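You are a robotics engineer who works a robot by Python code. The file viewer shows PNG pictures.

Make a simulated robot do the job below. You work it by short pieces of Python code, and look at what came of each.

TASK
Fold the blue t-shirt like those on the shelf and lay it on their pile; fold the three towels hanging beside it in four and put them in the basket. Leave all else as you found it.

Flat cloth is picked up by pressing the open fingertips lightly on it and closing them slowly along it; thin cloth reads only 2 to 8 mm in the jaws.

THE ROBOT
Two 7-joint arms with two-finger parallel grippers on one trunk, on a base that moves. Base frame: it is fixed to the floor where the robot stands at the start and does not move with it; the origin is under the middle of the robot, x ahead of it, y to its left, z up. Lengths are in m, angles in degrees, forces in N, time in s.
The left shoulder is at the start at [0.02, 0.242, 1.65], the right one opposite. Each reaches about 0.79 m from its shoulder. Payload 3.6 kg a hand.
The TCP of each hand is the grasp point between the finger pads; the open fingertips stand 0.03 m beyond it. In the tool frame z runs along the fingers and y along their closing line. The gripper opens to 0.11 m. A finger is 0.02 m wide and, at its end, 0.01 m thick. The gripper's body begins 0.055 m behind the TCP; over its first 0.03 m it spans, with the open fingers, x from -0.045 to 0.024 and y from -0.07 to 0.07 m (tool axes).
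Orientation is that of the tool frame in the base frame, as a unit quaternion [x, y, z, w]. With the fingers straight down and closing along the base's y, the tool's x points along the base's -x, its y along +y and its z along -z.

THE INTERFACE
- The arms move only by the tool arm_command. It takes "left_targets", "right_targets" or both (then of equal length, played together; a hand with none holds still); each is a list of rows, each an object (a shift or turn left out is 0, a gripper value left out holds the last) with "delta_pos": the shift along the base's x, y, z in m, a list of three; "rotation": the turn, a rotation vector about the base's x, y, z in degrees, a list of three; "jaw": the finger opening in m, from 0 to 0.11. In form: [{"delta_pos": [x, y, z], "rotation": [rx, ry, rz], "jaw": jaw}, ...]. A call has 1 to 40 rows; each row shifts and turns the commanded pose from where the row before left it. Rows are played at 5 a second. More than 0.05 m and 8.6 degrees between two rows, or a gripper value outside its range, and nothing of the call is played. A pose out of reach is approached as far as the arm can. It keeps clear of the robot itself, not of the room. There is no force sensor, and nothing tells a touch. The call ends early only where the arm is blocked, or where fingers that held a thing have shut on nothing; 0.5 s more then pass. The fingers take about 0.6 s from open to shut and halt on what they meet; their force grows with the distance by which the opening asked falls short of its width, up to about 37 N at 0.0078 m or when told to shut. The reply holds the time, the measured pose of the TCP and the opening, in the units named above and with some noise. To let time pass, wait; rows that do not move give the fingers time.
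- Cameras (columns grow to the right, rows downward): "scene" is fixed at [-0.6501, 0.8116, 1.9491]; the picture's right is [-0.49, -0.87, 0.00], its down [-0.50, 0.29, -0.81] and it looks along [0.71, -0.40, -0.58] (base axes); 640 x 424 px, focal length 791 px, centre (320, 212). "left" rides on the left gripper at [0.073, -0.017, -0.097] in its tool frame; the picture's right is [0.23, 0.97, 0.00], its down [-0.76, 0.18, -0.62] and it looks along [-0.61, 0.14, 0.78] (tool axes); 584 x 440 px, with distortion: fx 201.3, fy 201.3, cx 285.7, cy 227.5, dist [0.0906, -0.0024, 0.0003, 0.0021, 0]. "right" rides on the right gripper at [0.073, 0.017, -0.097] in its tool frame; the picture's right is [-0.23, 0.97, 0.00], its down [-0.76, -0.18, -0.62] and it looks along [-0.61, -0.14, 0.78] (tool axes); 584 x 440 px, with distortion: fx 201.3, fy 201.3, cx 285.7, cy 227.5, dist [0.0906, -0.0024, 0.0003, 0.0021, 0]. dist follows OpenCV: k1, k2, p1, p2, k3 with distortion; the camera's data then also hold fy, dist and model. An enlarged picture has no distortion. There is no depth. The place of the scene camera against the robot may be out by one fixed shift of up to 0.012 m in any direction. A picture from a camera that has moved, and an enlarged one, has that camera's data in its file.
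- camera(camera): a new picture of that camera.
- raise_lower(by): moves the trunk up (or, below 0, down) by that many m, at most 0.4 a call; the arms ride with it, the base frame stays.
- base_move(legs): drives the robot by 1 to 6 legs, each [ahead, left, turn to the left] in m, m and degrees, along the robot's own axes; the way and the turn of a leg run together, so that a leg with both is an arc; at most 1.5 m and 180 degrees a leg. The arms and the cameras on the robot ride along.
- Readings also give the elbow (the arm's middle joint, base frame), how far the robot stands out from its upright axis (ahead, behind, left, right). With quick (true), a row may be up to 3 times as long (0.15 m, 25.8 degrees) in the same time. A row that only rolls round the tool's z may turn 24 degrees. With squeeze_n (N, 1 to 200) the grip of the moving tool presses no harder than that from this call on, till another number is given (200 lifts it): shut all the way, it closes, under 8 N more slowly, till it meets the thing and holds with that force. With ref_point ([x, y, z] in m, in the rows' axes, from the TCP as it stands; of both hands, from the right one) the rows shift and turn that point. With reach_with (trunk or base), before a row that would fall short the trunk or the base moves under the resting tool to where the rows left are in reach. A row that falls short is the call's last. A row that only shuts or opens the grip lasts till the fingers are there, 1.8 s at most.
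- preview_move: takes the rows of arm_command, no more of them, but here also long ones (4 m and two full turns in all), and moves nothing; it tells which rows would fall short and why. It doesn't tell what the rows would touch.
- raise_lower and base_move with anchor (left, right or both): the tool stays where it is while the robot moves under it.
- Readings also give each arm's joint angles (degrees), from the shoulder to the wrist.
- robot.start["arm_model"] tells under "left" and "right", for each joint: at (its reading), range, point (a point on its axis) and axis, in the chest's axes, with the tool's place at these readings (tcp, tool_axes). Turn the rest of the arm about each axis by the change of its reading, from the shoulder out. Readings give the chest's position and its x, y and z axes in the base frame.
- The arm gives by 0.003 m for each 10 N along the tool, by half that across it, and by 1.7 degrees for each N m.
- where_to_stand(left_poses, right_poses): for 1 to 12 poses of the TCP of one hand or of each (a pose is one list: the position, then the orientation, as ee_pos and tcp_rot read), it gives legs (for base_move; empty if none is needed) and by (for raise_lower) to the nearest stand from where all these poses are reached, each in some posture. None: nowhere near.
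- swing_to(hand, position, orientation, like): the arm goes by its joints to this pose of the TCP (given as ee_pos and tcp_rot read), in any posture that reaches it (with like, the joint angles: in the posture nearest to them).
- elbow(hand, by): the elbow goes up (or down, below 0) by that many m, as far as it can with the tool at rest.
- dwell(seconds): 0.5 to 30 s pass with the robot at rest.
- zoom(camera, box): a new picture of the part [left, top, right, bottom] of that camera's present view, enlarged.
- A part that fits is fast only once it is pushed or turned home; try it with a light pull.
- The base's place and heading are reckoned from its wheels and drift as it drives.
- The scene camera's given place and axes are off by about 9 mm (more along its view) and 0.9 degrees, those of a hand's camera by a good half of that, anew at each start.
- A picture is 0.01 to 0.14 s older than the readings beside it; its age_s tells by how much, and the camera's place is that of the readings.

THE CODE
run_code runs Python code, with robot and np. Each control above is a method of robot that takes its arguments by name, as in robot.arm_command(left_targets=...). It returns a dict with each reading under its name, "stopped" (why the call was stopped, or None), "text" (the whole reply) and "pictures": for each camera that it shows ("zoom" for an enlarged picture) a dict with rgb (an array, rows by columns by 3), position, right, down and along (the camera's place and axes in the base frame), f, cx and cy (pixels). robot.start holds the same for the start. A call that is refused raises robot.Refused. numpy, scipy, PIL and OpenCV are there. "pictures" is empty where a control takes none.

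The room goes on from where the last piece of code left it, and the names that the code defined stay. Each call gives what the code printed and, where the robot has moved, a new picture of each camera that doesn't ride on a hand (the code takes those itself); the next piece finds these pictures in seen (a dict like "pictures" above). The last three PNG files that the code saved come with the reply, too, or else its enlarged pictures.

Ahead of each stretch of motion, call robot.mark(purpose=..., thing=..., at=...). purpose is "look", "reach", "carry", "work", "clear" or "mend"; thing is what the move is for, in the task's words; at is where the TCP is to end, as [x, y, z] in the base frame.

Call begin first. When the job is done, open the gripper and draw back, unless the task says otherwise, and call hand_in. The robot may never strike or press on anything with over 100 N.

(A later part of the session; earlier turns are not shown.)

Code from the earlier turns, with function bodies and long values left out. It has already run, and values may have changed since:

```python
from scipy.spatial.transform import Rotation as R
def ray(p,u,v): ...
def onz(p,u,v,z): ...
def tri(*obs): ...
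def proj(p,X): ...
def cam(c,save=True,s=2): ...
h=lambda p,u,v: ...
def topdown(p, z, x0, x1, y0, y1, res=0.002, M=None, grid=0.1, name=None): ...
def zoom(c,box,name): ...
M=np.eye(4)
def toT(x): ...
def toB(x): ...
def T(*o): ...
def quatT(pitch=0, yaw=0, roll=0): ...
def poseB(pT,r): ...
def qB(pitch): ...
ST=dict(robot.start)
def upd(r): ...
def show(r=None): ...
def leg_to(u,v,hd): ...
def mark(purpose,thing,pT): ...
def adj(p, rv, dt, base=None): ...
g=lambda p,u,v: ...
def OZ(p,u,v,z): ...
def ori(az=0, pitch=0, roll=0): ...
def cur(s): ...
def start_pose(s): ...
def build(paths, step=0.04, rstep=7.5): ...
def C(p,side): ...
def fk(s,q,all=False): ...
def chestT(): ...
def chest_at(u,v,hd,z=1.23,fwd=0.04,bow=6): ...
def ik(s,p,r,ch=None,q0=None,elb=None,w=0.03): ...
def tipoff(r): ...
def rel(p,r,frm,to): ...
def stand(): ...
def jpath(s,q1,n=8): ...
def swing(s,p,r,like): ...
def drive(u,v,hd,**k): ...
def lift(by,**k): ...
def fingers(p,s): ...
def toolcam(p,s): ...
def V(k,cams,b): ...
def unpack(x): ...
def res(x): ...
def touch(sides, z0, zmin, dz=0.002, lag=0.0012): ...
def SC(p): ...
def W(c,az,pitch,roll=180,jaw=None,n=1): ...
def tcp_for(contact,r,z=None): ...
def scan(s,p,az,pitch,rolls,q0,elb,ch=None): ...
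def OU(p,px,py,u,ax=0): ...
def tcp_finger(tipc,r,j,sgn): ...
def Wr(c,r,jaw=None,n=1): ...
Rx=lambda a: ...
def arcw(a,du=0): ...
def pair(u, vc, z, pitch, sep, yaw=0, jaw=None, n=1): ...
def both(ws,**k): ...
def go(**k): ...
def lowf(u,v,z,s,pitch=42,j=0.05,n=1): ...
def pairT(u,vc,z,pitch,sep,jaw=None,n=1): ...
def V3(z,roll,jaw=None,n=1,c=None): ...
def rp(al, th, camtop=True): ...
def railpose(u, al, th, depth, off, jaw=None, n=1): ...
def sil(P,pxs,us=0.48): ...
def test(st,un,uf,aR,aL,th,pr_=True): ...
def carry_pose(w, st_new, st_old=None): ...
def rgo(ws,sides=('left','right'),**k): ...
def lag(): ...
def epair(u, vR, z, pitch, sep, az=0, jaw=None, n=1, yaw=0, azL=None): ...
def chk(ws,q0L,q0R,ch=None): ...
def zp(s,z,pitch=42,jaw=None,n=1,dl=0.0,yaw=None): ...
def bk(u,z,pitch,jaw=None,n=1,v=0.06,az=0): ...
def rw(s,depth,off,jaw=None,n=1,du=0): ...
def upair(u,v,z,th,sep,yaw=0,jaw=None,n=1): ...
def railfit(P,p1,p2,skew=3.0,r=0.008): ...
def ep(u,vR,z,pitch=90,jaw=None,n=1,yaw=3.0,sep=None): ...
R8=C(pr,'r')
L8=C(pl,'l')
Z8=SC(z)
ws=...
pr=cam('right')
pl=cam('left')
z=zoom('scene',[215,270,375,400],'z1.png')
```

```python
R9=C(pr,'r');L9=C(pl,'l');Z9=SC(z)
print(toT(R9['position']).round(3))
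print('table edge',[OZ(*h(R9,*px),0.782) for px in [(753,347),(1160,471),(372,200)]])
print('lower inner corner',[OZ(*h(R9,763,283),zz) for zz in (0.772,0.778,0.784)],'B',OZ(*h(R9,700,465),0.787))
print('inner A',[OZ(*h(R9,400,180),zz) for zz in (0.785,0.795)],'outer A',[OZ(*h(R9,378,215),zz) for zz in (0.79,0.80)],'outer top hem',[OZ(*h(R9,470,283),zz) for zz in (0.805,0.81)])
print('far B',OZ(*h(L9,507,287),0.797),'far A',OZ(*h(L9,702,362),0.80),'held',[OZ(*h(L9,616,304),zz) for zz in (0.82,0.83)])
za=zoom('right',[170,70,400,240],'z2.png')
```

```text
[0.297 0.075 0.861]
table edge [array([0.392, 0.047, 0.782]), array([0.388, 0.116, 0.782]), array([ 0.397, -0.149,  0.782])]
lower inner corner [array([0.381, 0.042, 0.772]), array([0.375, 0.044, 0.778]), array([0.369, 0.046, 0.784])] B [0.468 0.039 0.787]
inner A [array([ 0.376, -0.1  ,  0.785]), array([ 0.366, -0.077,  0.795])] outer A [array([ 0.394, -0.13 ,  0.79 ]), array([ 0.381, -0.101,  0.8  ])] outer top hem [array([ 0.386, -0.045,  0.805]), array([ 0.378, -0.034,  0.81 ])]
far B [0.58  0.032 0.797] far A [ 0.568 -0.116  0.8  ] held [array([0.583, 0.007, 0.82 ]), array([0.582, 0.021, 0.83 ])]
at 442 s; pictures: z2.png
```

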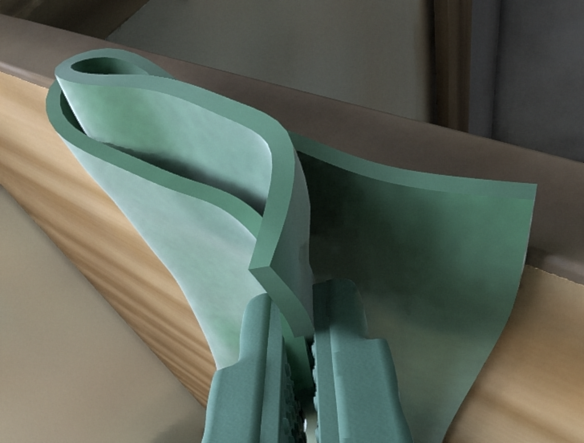

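```python
def dz(w,dl,dr): return ((w[0][0]+[0,0,dl],)+w[0][1:],(w[1][0]+[0,0,dr],)+w[1][1:])
ws=[dz(ep(0.402,0.014,0.7975,45,yaw=-91,n=3),0,-0.002),dz(ep(0.379,0.013,0.7975,45,yaw=-91,n=5),0,-0.005)]
mark('work','green towel',ws[-1][1][0])
both(ws[:1],quiet=True);lag();both(ws[1:],quiet=True);lag()
pr=cam('right');pl=cam('left')
```

```text
{'left': ([-0.0028, -0.0003, 0.0013], 0.0049), 'right': ([0.0003, 0.0002, 0.0032], 0.0049)}
{'left': ([-0.0018, 0.0003, 0.0015], 0.0049), 'right': ([0.0008, 0.0, 0.0033], 0.0049)}
at 444 s; pictures: scene, right.png, left.png
```

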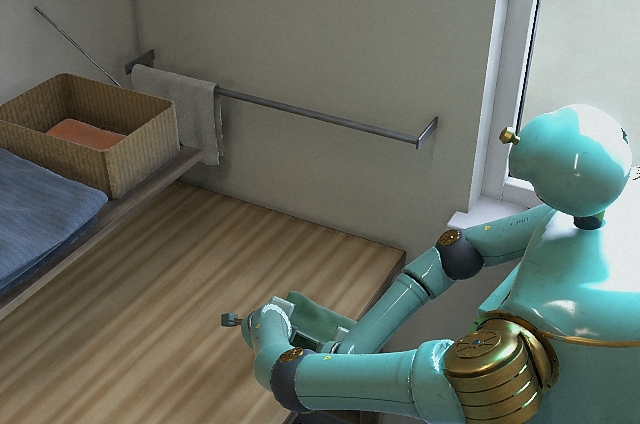

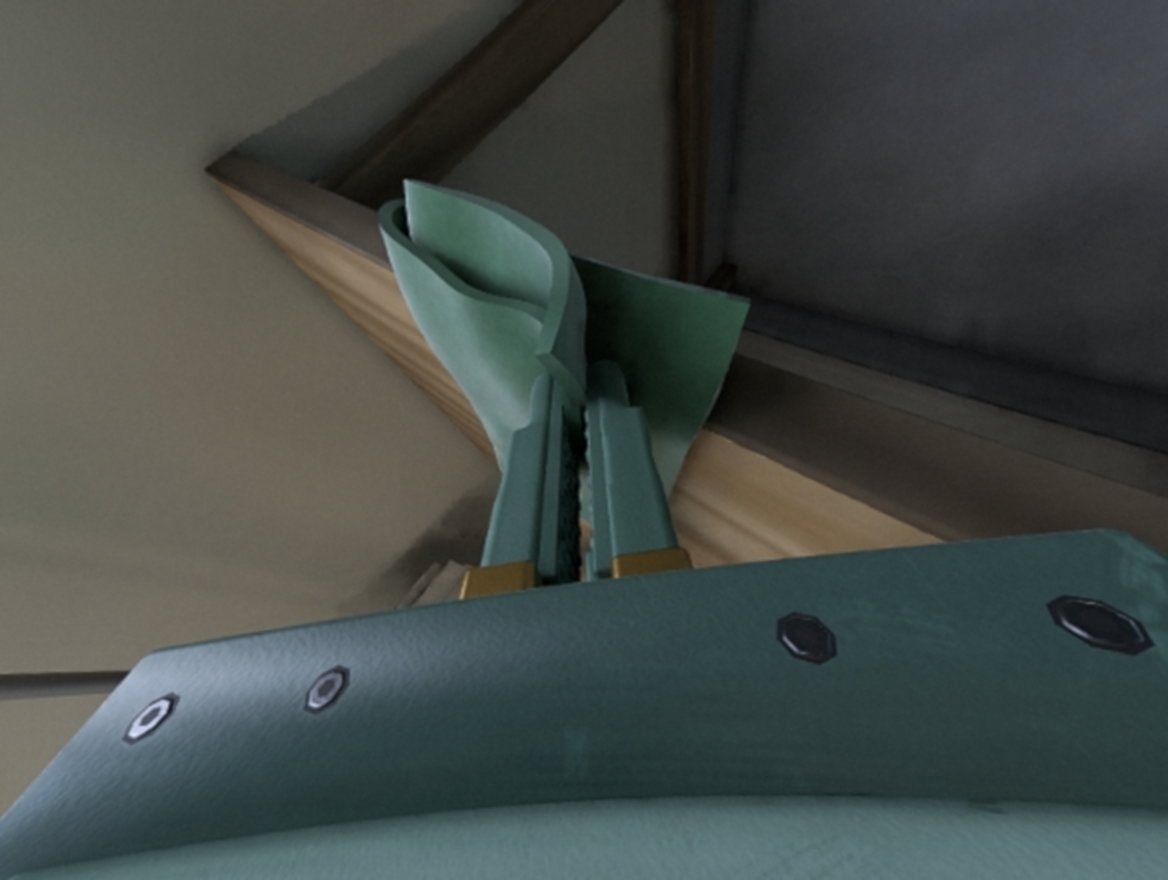

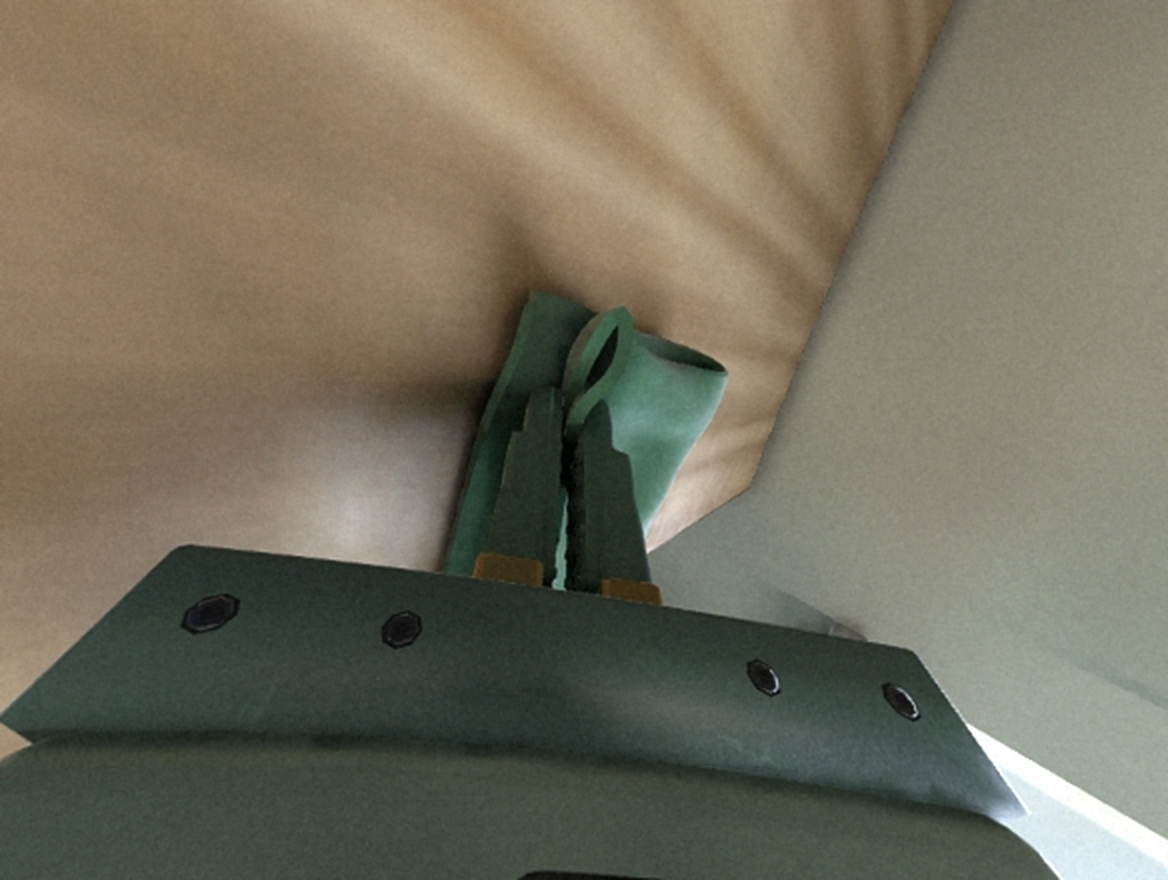

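```python
mark('clear','green towel',ep(0.376,0.06,0.84,40,yaw=-88)[1][0])
both([ep(0.379,0.013,0.807,45,None,1,yaw=-91),ep(0.379,0.013,0.814,45,0.03,3,yaw=-91),ep(0.377,0.043,0.822,43,None,3,yaw=-90),ep(0.372,0.058,0.845,39,None,2,yaw=-87)],quiet=True)
gr=Wr([0.315,-0.035,0.775],ori(3,90,90),0.075)
mark('reach','green towel',gr[0])
go(right=[Wr([0.32,0.02,0.835],ori(-35,58,100),0.05),gr],left=[Wr([0.47,0.18,0.92],ori(-45,52,-100),0.045),Wr([0.44,0.34,1.0],ori(-25,58,-110),0.045)],rstep=8.3)
ps=cam('scene',False);pr=cam('right');z=zoom('scene',[235,270,385,380],'z1.png')
```

```text
t 450.2 base T [-0.105  0.107] hd -8.8 chest [-0.066  0.102  1.23 ] bow 6.4 out [0.52, 0.3, 0.62, 0.34] travel [-0.343, 0.42]
  left [0.415 0.351 1.016] z [ 0.77 -0.36 -0.53] y [ 0.3  -0.52  0.8 ] jaw 0.0458 elb [0.091 0.633 1.199] [65.8, 83.5, -82.0, 129.1, 28.9, -38.2, -33.8]
  right [ 0.284 -0.037  0.776] z [1.   0.05 0.  ] y [ 0. -0. -1.] jaw 0.0751 elb [ 0.141 -0.198  1.018] [58.4, 7.4, -146.6, 80.7, 9.4, -128.5, 99.9]
at 450 s; pictures: scene, right.png, z1.png
```

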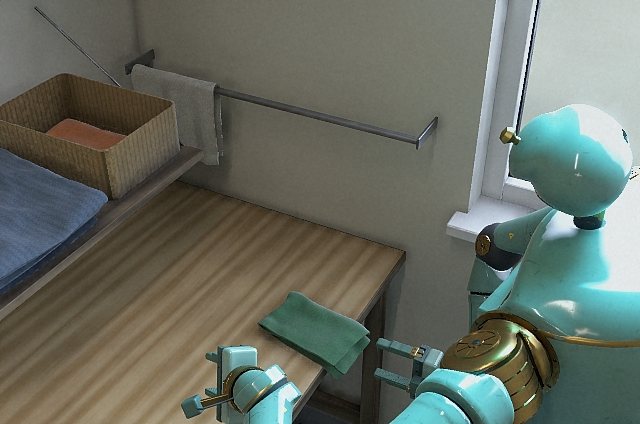

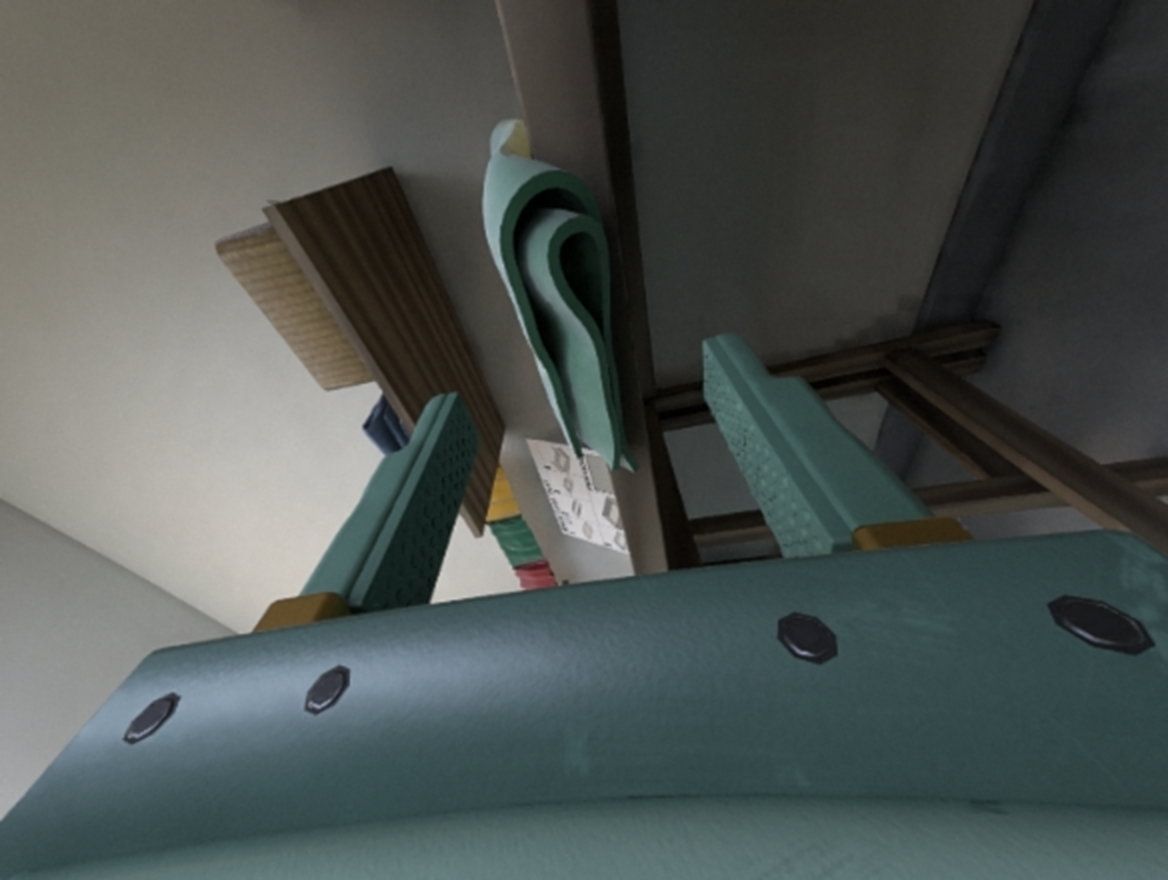

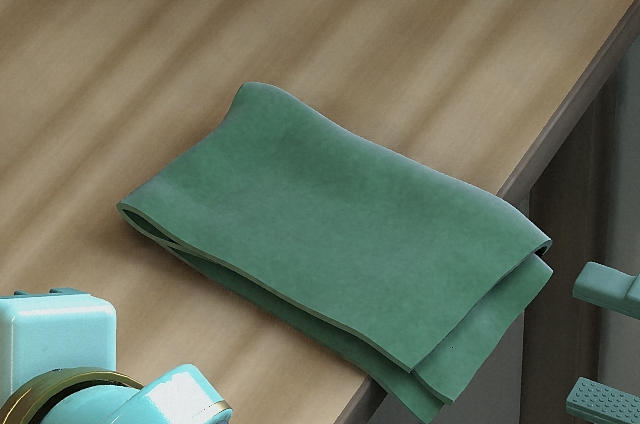

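```python
Ra=C(pr,'r');Za=SC(z)
print('top corner',T(h(Ra,580,458),(Za,412,371)))
print('2nd corner',T(h(Ra,614,468),(Za,453,402)))
print('3rd corner',T(h(Ra,636,472),(Za,427,423)))
print('A outer',T(h(Ra,553,174),(Za,552,242)),'A inner',T(h(Ra,582,219),(Za,553,271)))
for px in [(611,270),(612,350)]: print(px,[OU(*h(Ra,*px),u) for u in (0.345,0.355,0.365)])
za=zoom('right',[225,50,345,250],'z1.png')
im=topdown(Za,0.795,0.3,0.62,-0.15,0.12,res=0.0005,M=M,grid=0.05,name='z2.png')
```

```text
top corner (array([0.367, 0.039, 0.792]), [0.0001, 0.0001])
2nd corner (array([0.346, 0.031, 0.773]), [0.0007, 0.0007])
3rd corner (array([0.355, 0.044, 0.763]), [0.0003, 0.0003])
A outer (array([ 0.349, -0.091,  0.776]), [0.0036, 0.0036]) A inner (array([ 0.342, -0.079,  0.77 ]), [0.0025, 0.0025])
(611, 270) [array([ 0.345 , -0.0605,  0.7613]), array([ 0.355 , -0.0572,  0.761 ]), array([ 0.365 , -0.054 ,  0.7606])]
(612, 350) [array([ 0.345 , -0.0323,  0.7651]), array([ 0.355 , -0.027 ,  0.7651]), array([ 0.365 , -0.0218,  0.765 ])]
at 450 s; pictures: z1.png, z2.png
```

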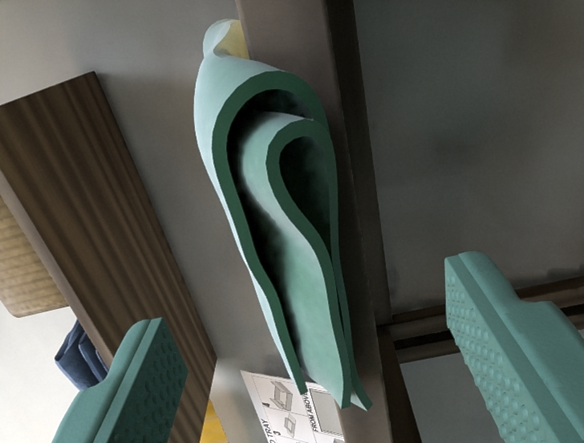

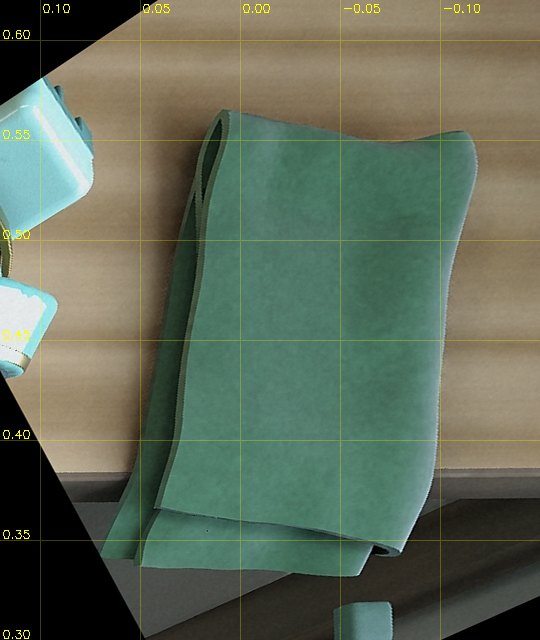

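```python
G=ori(-2,90,90)
mark('reach','green towel',Wr([0.387,-0.03,0.789],G)[0])
go(right=[Wr([0.34,-0.029,0.78],G,0.068,1),Wr([0.389,-0.03,0.78],G,0.068,3),Wr([0.387,-0.03,0.79],G,0.026,4),Wr([0.387,-0.03,0.789],G,0.0,2)],quiet=True);lag()
pr=cam('right')
```

```text
{'left': ([-0.002, -0.0004, -0.0003], 0.0458), 'right': ([-0.0013, -0.0009, 0.0004], 0.0096)}
at 454 s; pictures: scene, right.png
```

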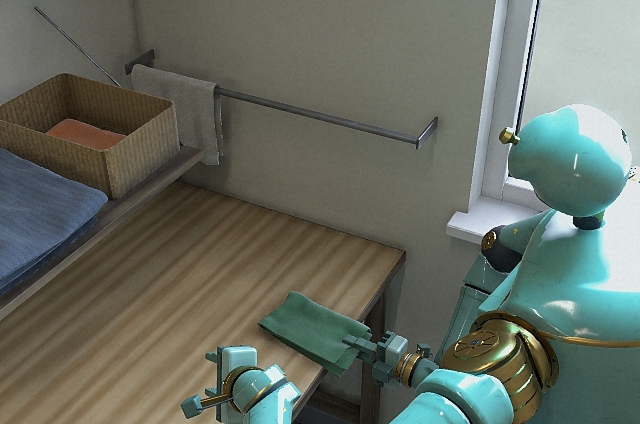

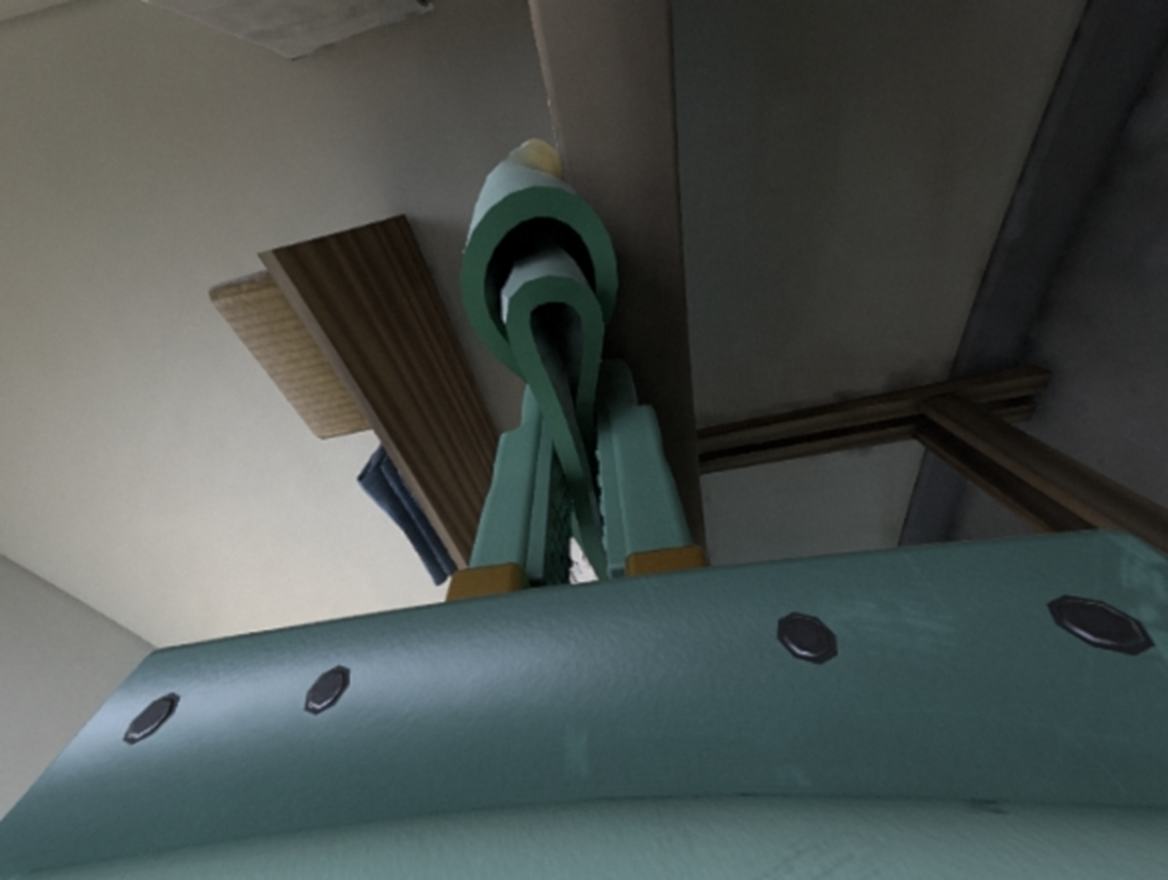

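```python
w=Wr([0.43,-0.09,1.44],ori(-9,80,90))
mark('carry','green towel',Wr([0.93,0.08,1.43],ori(2,76,90))[0])
go(right=[Wr([0.40,-0.033,0.86],ori(-2,84,90),None,3),Wr([0.46,-0.05,1.0],ori(-4,78,90)),Wr([0.46,-0.08,1.25],ori(-7,78,90)),w],step=0.045,quiet=True);lag()
z=zoom('scene',[270,0,410,140],'z1.png')
drive(0.18,0.21,9);print(ST['stopped'])
go(right=[Wr([0.93,0.08,1.435],ori(2,76,90))])
ps=cam('scene');pr=cam('right')
```

```text
{'left': ([-0.002, -0.0005, -0.0003], 0.0458), 'right': ([-0.0014, -0.0009, 0.0018], 0.0094)}
t 462.8 base T [0.173 0.213] hd 9.1 chest [0.214 0.217 1.23 ] bow 6.4 out [0.56, 0.31, 0.62, 0.45] travel [-0.343, 0.42]
  left [0.596 0.6   1.016] z [ 0.84 -0.11 -0.53] y [ 0.45 -0.41  0.8 ] jaw 0.0458 elb [0.203 0.771 1.199] [66.0, 83.5, -82.0, 129.1, 29.1, -38.3, -33.9]
  right [0.715 0.18  1.446] z [ 0.97  0.15 -0.17] y [-0.17 -0.02 -0.99] jaw 0.0094 elb [ 0.514 -0.124  1.395] [132.5, 32.5, -83.2, 108.4, 81.7, -103.2, 18.1]
None
t 465.0 base T [0.173 0.213] hd 9.1 chest [0.214 0.218 1.23 ] bow 6.4 out [0.73, 0.31, 0.62, 0.45] travel [-0.343, 0.42]
  left [0.597 0.6   1.016] z [ 0.84 -0.11 -0.53] y [ 0.45 -0.41  0.8 ] jaw 0.0458 elb [0.203 0.771 1.199] [66.0, 83.5, -82.0, 129.1, 29.1, -38.3, -33.9]
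  right [0.901 0.079 1.442] z [ 0.97  0.04 -0.23] y [-0.23 -0.01 -0.97] jaw 0.0094 elb [ 0.543 -0.115  1.35 ] [121.3, 31.6, -81.2, 71.0, 68.2, -75.9, -18.1]
at 466 s; pictures: scene, z1.png, scene.png, right.png
```

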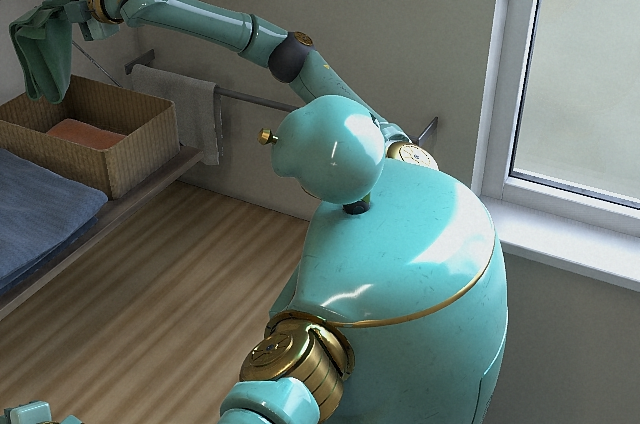

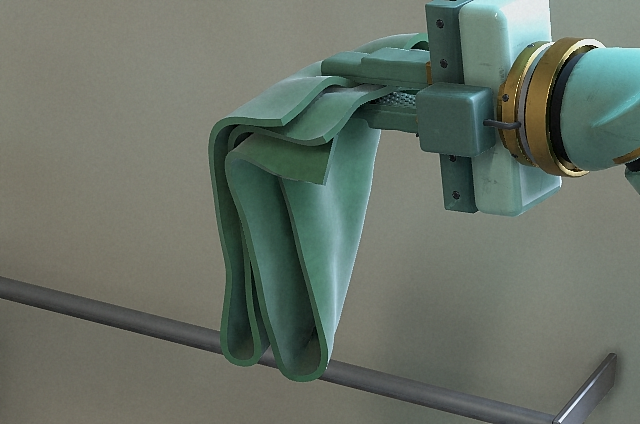

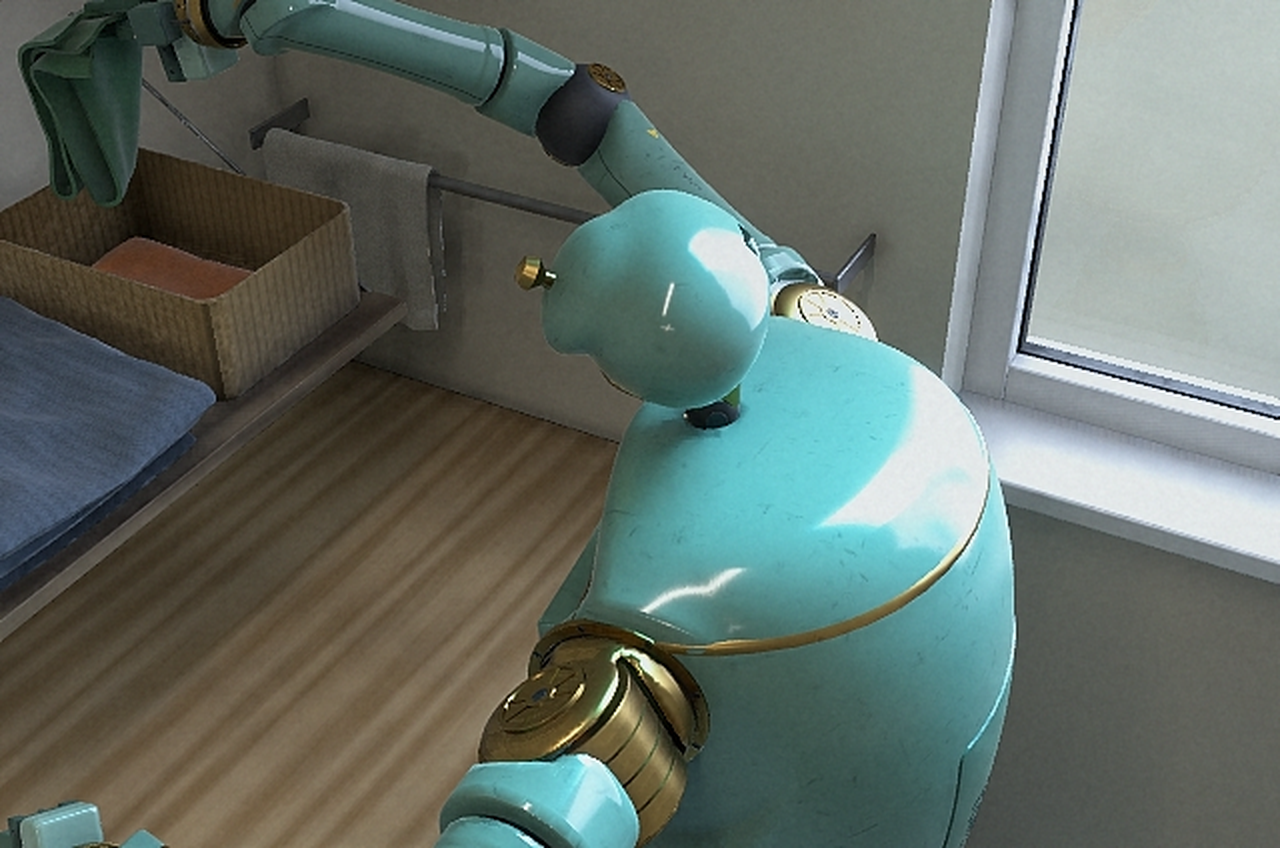

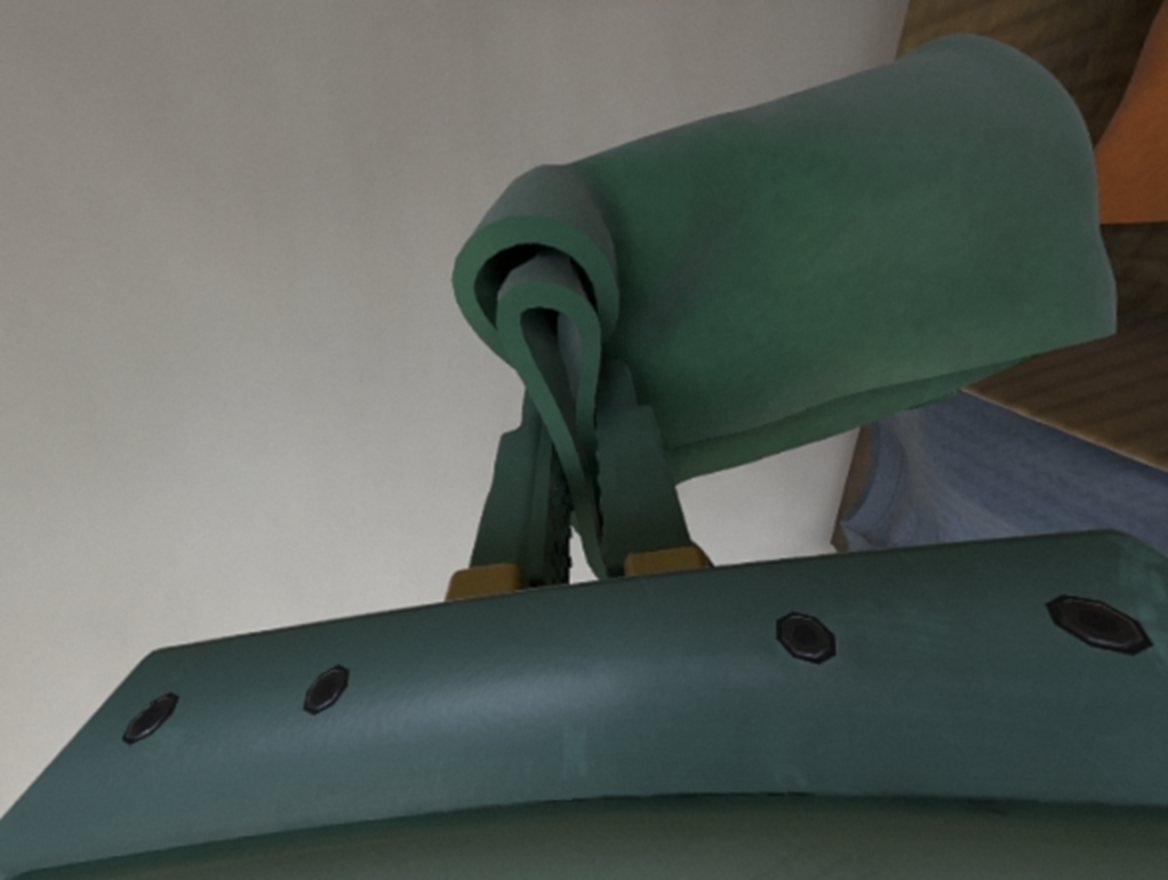

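```python
Rb=C(pr,'r');S=SC(ps)
print('low loop B corner',T(h(Rb,1115,333),h(S,108,205)))
print('A corner',[OZ(*h(Rb,1000,40),zz) for zz in (1.26,1.275)])
print('left rim',[OZ(*h(Rb,*px),1.235) for px in [(962,392),(1060,428),(1166,468)]],'far rim',[OZ(*h(Rb,*px),1.235) for px in [(897,55),(908,2)]])
print('orange B',[OZ(*h(Rb,*px),1.148) for px in [(1102,223),(1166,220)]],'orange C',[OZ(*h(Rb,*px),1.152) for px in [(1098,150),(1162,10)]])
```

```text
low loop B corner (array([0.913, 0.11 , 1.274]), [0.0046, 0.0046])
A corner [array([0.989, 0.035, 1.26 ]), array([0.976, 0.033, 1.275])]
left rim [array([0.964, 0.173, 1.235]), array([0.924, 0.17 , 1.235]), array([0.894, 0.169, 1.235])] far rim [array([1.058, 0.037, 1.235]), array([1.06 , 0.02 , 1.235])]
orange B [array([1.002, 0.126, 1.148]), array([0.982, 0.123, 1.148])] orange C [array([1.017, 0.096, 1.152]), array([1.023, 0.051, 1.152])]
at 466 s; pictures: none, as the robot has not moved
```

```python
def bk(u,z,pitch,jaw=None,n=1,v=0.063,az=3): return Wr([u,v+(u-0.92)*0.052,z],ori(az,pitch,90),jaw,n)
ws=[bk(0.975,1.405,75),bk(0.99,1.365,73),bk(1.022,1.328,71,n=3),bk(1.014,1.302,67,n=2),bk(0.985,1.27,59,n=2),bk(0.94,1.229,46,n=3),bk(0.895,1.197,31,n=3),bk(0.866,1.183,21,n=3)]
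mark('carry','green towel',ws[-1][0])
go(right=ws,step=0.03);lag()
ps=cam('scene',False);pr=cam('right');z=zoom('scene',[0,40,190,185],'z1.png')
```

```text
t 471.4 base T [0.173 0.213] hd 9.1 chest [0.214 0.217 1.229] bow 6.5 out [0.68, 0.31, 0.62, 0.44] travel [-0.343, 0.42]
  left [0.597 0.6   1.016] z [ 0.84 -0.11 -0.53] y [ 0.45 -0.41  0.8 ] jaw 0.0458 elb [0.203 0.771 1.199] [66.0, 83.6, -81.9, 129.2, 29.3, -38.3, -34.0]
  right [0.856 0.06  1.211] z [ 0.36  0.02 -0.93] y [-0.93 -0.05 -0.36] jaw 0.0094 elb [ 0.563 -0.106  1.303] [111.5, 30.4, -85.6, 61.9, 118.1, -109.4, -17.9]
{'right': ([0.0006, 0.0001, 0.0002], 0.0094)}
at 472 s; pictures: scene, right.png, z1.png
```

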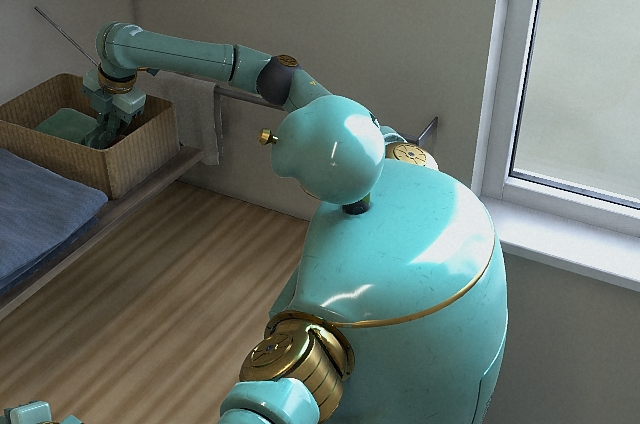

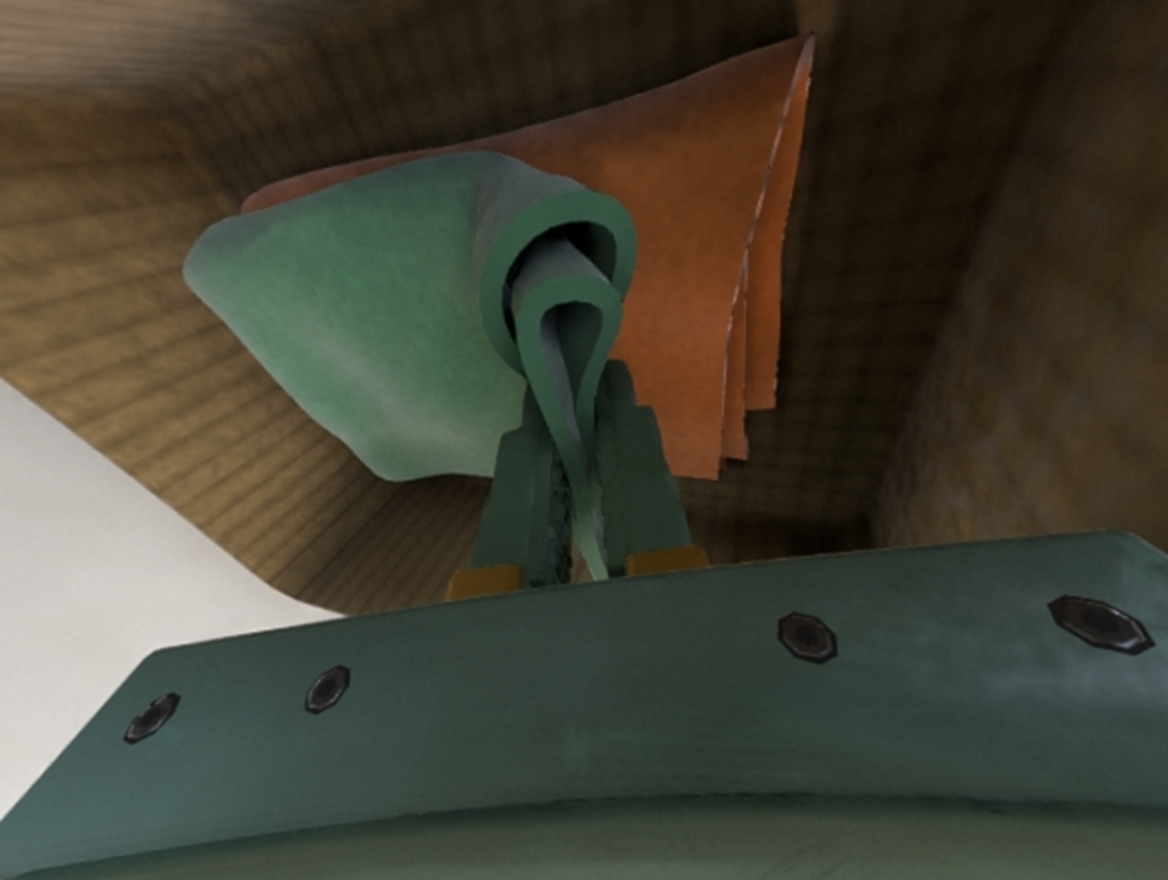

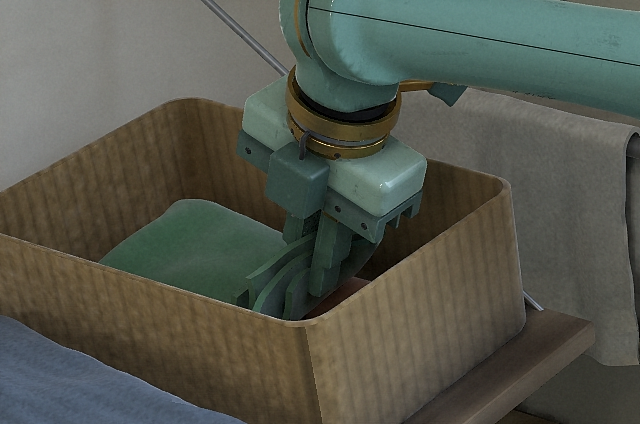

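```python
go(right=[bk(0.855,1.182,16,None,2)],quiet=True)
ws=[bk(0.853,1.19,15,0.04,3),bk(0.843,1.235,14,0.045,3),bk(0.845,1.30,22,None,3)]
mark('clear','green towel',ws[-1][0])
go(right=ws)
ps=cam('scene',False);pr=cam('right');z=zoom('scene',[0,40,240,200],'z1.png')
```

```text
t 475.0 base T [0.173 0.213] hd 9.1 chest [0.215 0.217 1.229] bow 6.5 out [0.67, 0.31, 0.62, 0.41] travel [-0.343, 0.42]
  left [0.597 0.601 1.015] z [ 0.84 -0.11 -0.53] y [ 0.45 -0.41  0.8 ] jaw 0.0458 elb [0.203 0.771 1.199] [66.0, 83.5, -82.0, 129.1, 29.2, -38.3, -33.9]
  right [0.834 0.059 1.327] z [ 0.38  0.02 -0.93] y [-0.93 -0.05 -0.38] jaw 0.0434 elb [ 0.546 -0.08   1.366] [124.1, 24.7, -86.4, 50.6, 130.5, -122.6, -16.1]
at 475 s; pictures: scene, right.png, z1.png
```

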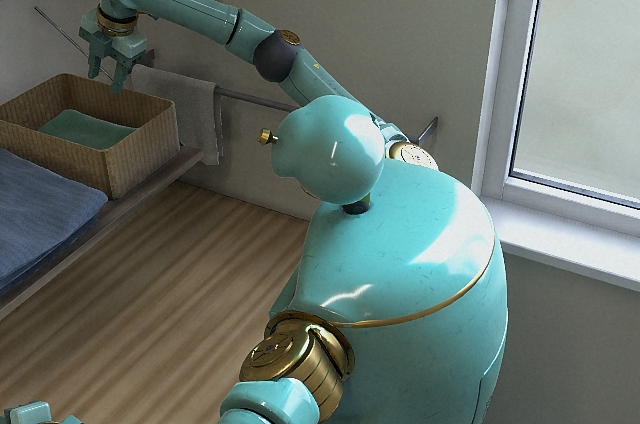

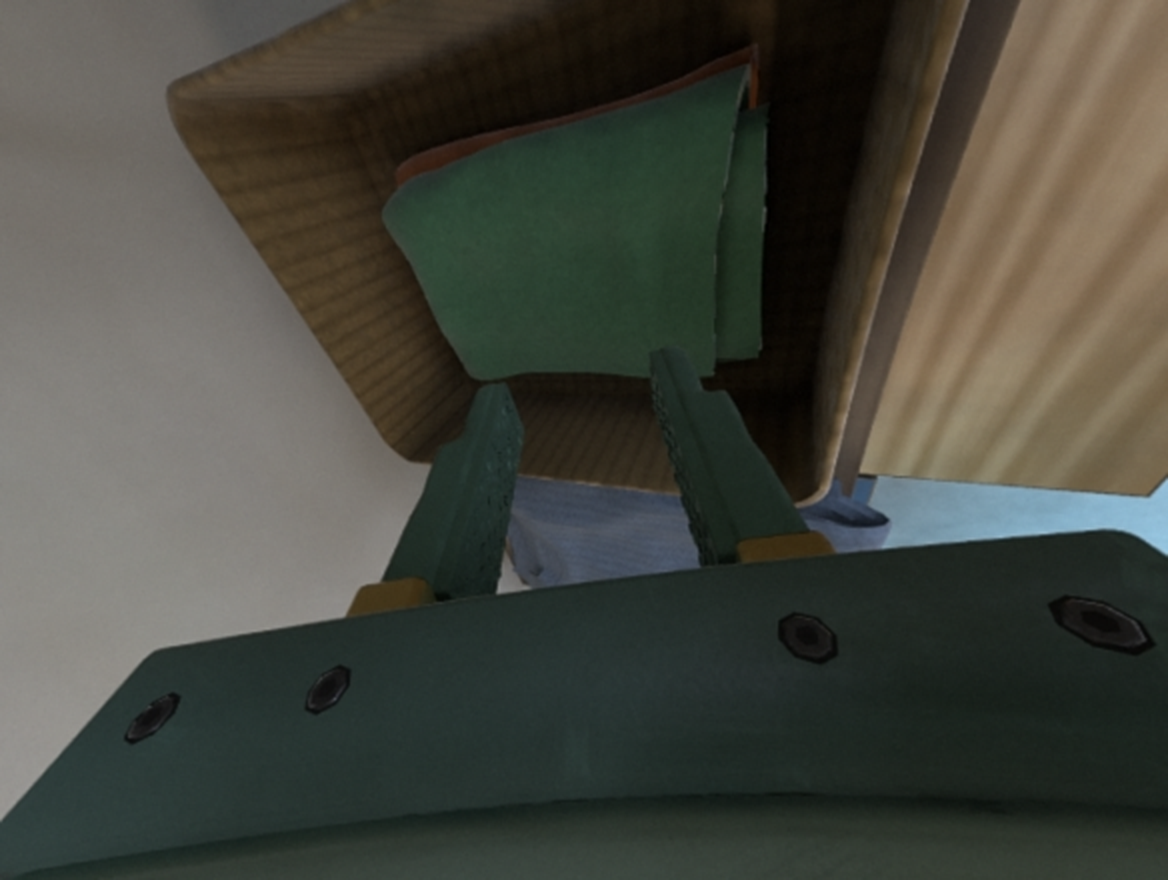

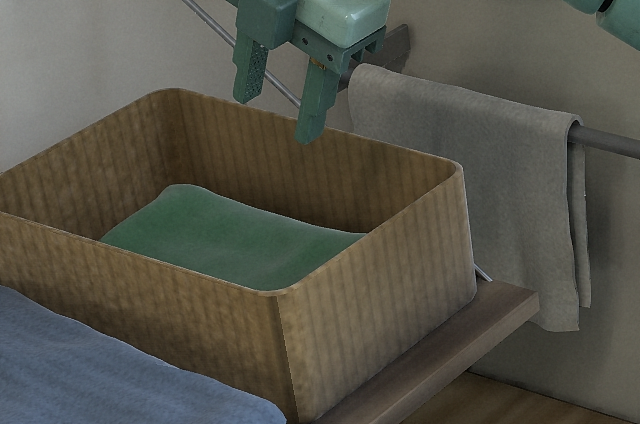

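```python
w=Wr([0.83,-0.215,1.235],rp(25,35,False),0.045)
mark('reach','grey towel',w[0])
go(right=[Wr([0.83,-0.08,1.305],rp(24,15,False)*R.from_euler('z',-45,degrees=True),0.045),w],preview=True)
print(rp(24,15,False).as_matrix()[:,0].round(2),(rp(24,15,False)*R.from_euler('z',-45,degrees=True)).as_matrix()[:,0].round(2),cur('right')[1].as_matrix()[:,0].round(2))
```

```text
12 rows; every row is in reach
[-0.91 -0.11 -0.39] [-0.65 -0.76 -0.09] [ 0.05 -1.    0.  ]
at 475 s; pictures: scene
```

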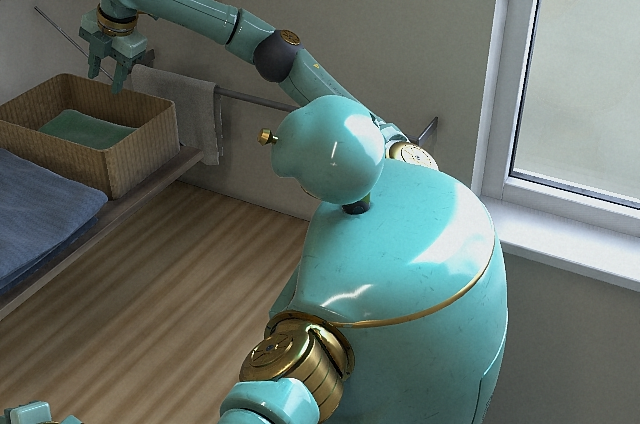

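```python
w=Wr([0.82,-0.22,1.215],rp(25,35,False),0.045)
go(right=[Wr([0.83,-0.08,1.305],rp(24,15,False)*R.from_euler('z',-45,degrees=True),0.045),w])
ps=cam('scene',False);pr=cam('right');z=zoom('scene',[150,50,270,180],'z1.png')
```

```text
t 477.8 base T [0.173 0.213] hd 9.1 chest [0.214 0.217 1.229] bow 6.4 out [0.59, 0.31, 0.62, 0.56] travel [-0.343, 0.42]
  left [0.597 0.6   1.016] z [ 0.84 -0.11 -0.53] y [ 0.45 -0.41  0.8 ] jaw 0.0458 elb [0.203 0.771 1.199] [66.0, 83.6, -82.0, 129.2, 29.2, -38.3, -34.0]
  right [ 0.808 -0.204  1.237] z [ 0.42 -0.52 -0.74] y [ 0.    0.82 -0.57] jaw 0.0434 elb [ 0.475 -0.237  1.322] [129.1, 57.4, -110.3, 83.3, 101.8, -114.1, 58.0]
at 478 s; pictures: scene, right.png, z1.png
```

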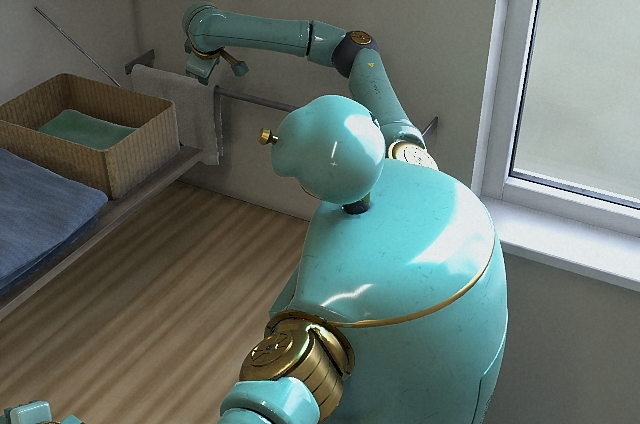

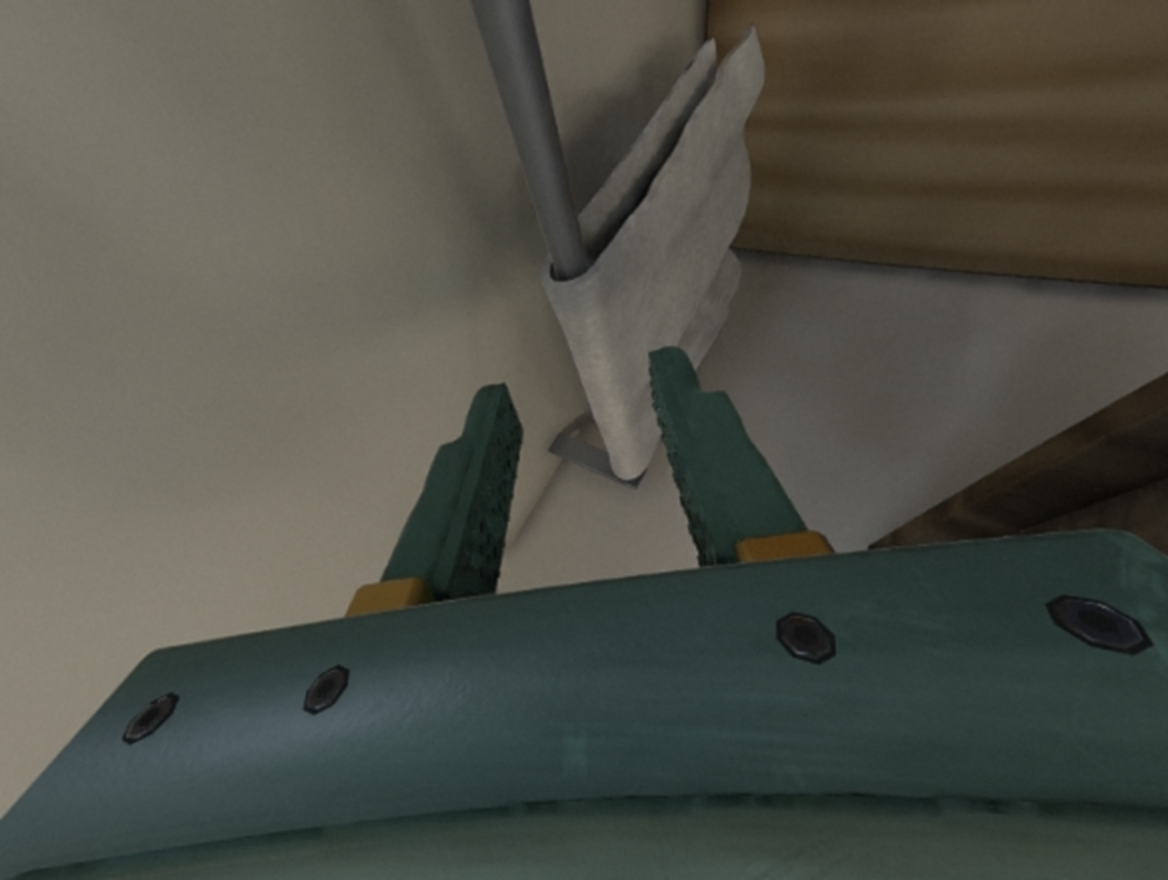

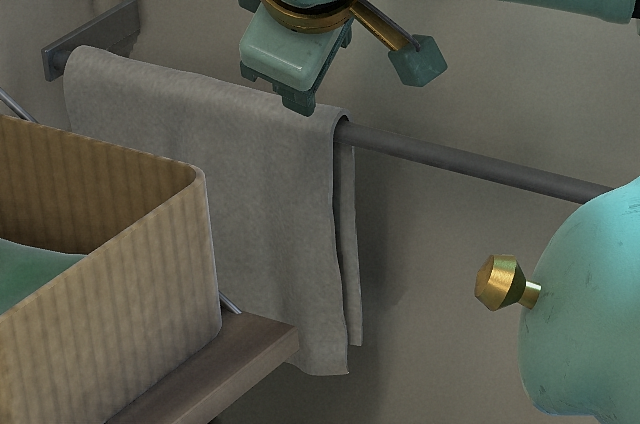

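```python
Rg=C(pr,'r');Zg=SC(z)
print('front',T(h(Rg,752,27),(Zg,347,374)),'back',T(h(Rg,713,39),(Zg,362,346)))
print('scene only',OU(Zg,347,374,-0.278,ax=1),OU(Zg,362,346,-0.305,ax=1),OU(Zg,347,374,0.85),OU(Zg,362,346,0.85))
print(railfit(Rg,(471,2),(529,2)),railfit(Rg,(549,252),(585,250)))
print('near edge',OZ(*h(Rg,546,279),1.156),OZ(*h(Rg,572,283),1.15),'far',OZ(*h(Rg,622,480),1.155))
print('hand only',[OU(*h(Rg,752,27),u) for u in (0.85,0.865)],[OU(*h(Rg,713,39),u) for u in (0.85,0.865)])
```

```text
front (array([ 0.841, -0.262,  0.96 ]), [0.0053, 0.0053]) back (array([ 0.837, -0.277,  0.977]), [0.0058, 0.0058])
scene only [ 0.8465 -0.278   0.9488] [ 0.8508 -0.305   0.9572] [ 0.85   -0.2827  0.9452] [ 0.85   -0.3039  0.958 ]
(array([ 0.7656, -0.281 ,  1.1372]), array([ 0.7637, -0.277 ,  1.142 ])) (array([ 0.8397, -0.2745,  1.1406]), array([ 0.8384, -0.2734,  1.142 ]))
near edge [ 0.843 -0.278  1.156] [ 0.848 -0.268  1.15 ] far [ 1.077 -0.262  1.155]
hand only [array([ 0.85  , -0.2627,  0.9513]), array([ 0.865 , -0.2732,  0.916 ])] [array([ 0.85  , -0.2809,  0.9607]), array([ 0.865 , -0.2933,  0.9264])]
at 478 s; pictures: none, as the robot has not moved
```

```python
THR=35;RL={'right':np.array([0,-0.2722,1.1405])};UP={'right':0.875}
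mark('reach','grey towel',rw('right',0.014,0)[0])
rgo([(-0.025,0,None,1),(0.014,0,0.036,3)],sides=('right',),quiet=True);lag()
go(right=[(None,None,0.0)],kw={'squeeze_n':8},quiet=True);lag()
mark('carry','grey towel',rw('right',-0.022,0)[0])
rgo([(-0.004,0,None,3),(-0.022,0,None,6)],sides=('right',));lag()
pr=cam('right');z=zoom('scene',[130,30,290,180],'z1.png')
```

```text
{'right': ([0.0004, -0.0002, 0.0002], 0.0364)}
{'right': ([0.0005, -0.0009, 0.0003], 0.0224)}
t 483.4 base T [0.173 0.213] hd 9.1 chest [0.214 0.217 1.229] bow 6.4 out [0.63, 0.31, 0.62, 0.59] travel [-0.343, 0.42]
  left [0.597 0.6   1.016] z [ 0.84 -0.11 -0.53] y [ 0.45 -0.41  0.8 ] jaw 0.0458 elb [0.203 0.771 1.199] [66.0, 83.5, -82.0, 129.1, 29.2, -38.3, -34.0]
  right [ 0.863 -0.244  1.18 ] z [ 0.42 -0.52 -0.74] y [-0.    0.82 -0.57] jaw 0.0143 elb [ 0.503 -0.218  1.296] [118.4, 53.4, -109.4, 66.4, 91.7, -96.5, 43.6]
{'right': ([0.0004, 0.0001, -0.0004], 0.0143)}
at 485 s; pictures: scene, right.png, z1.png
```

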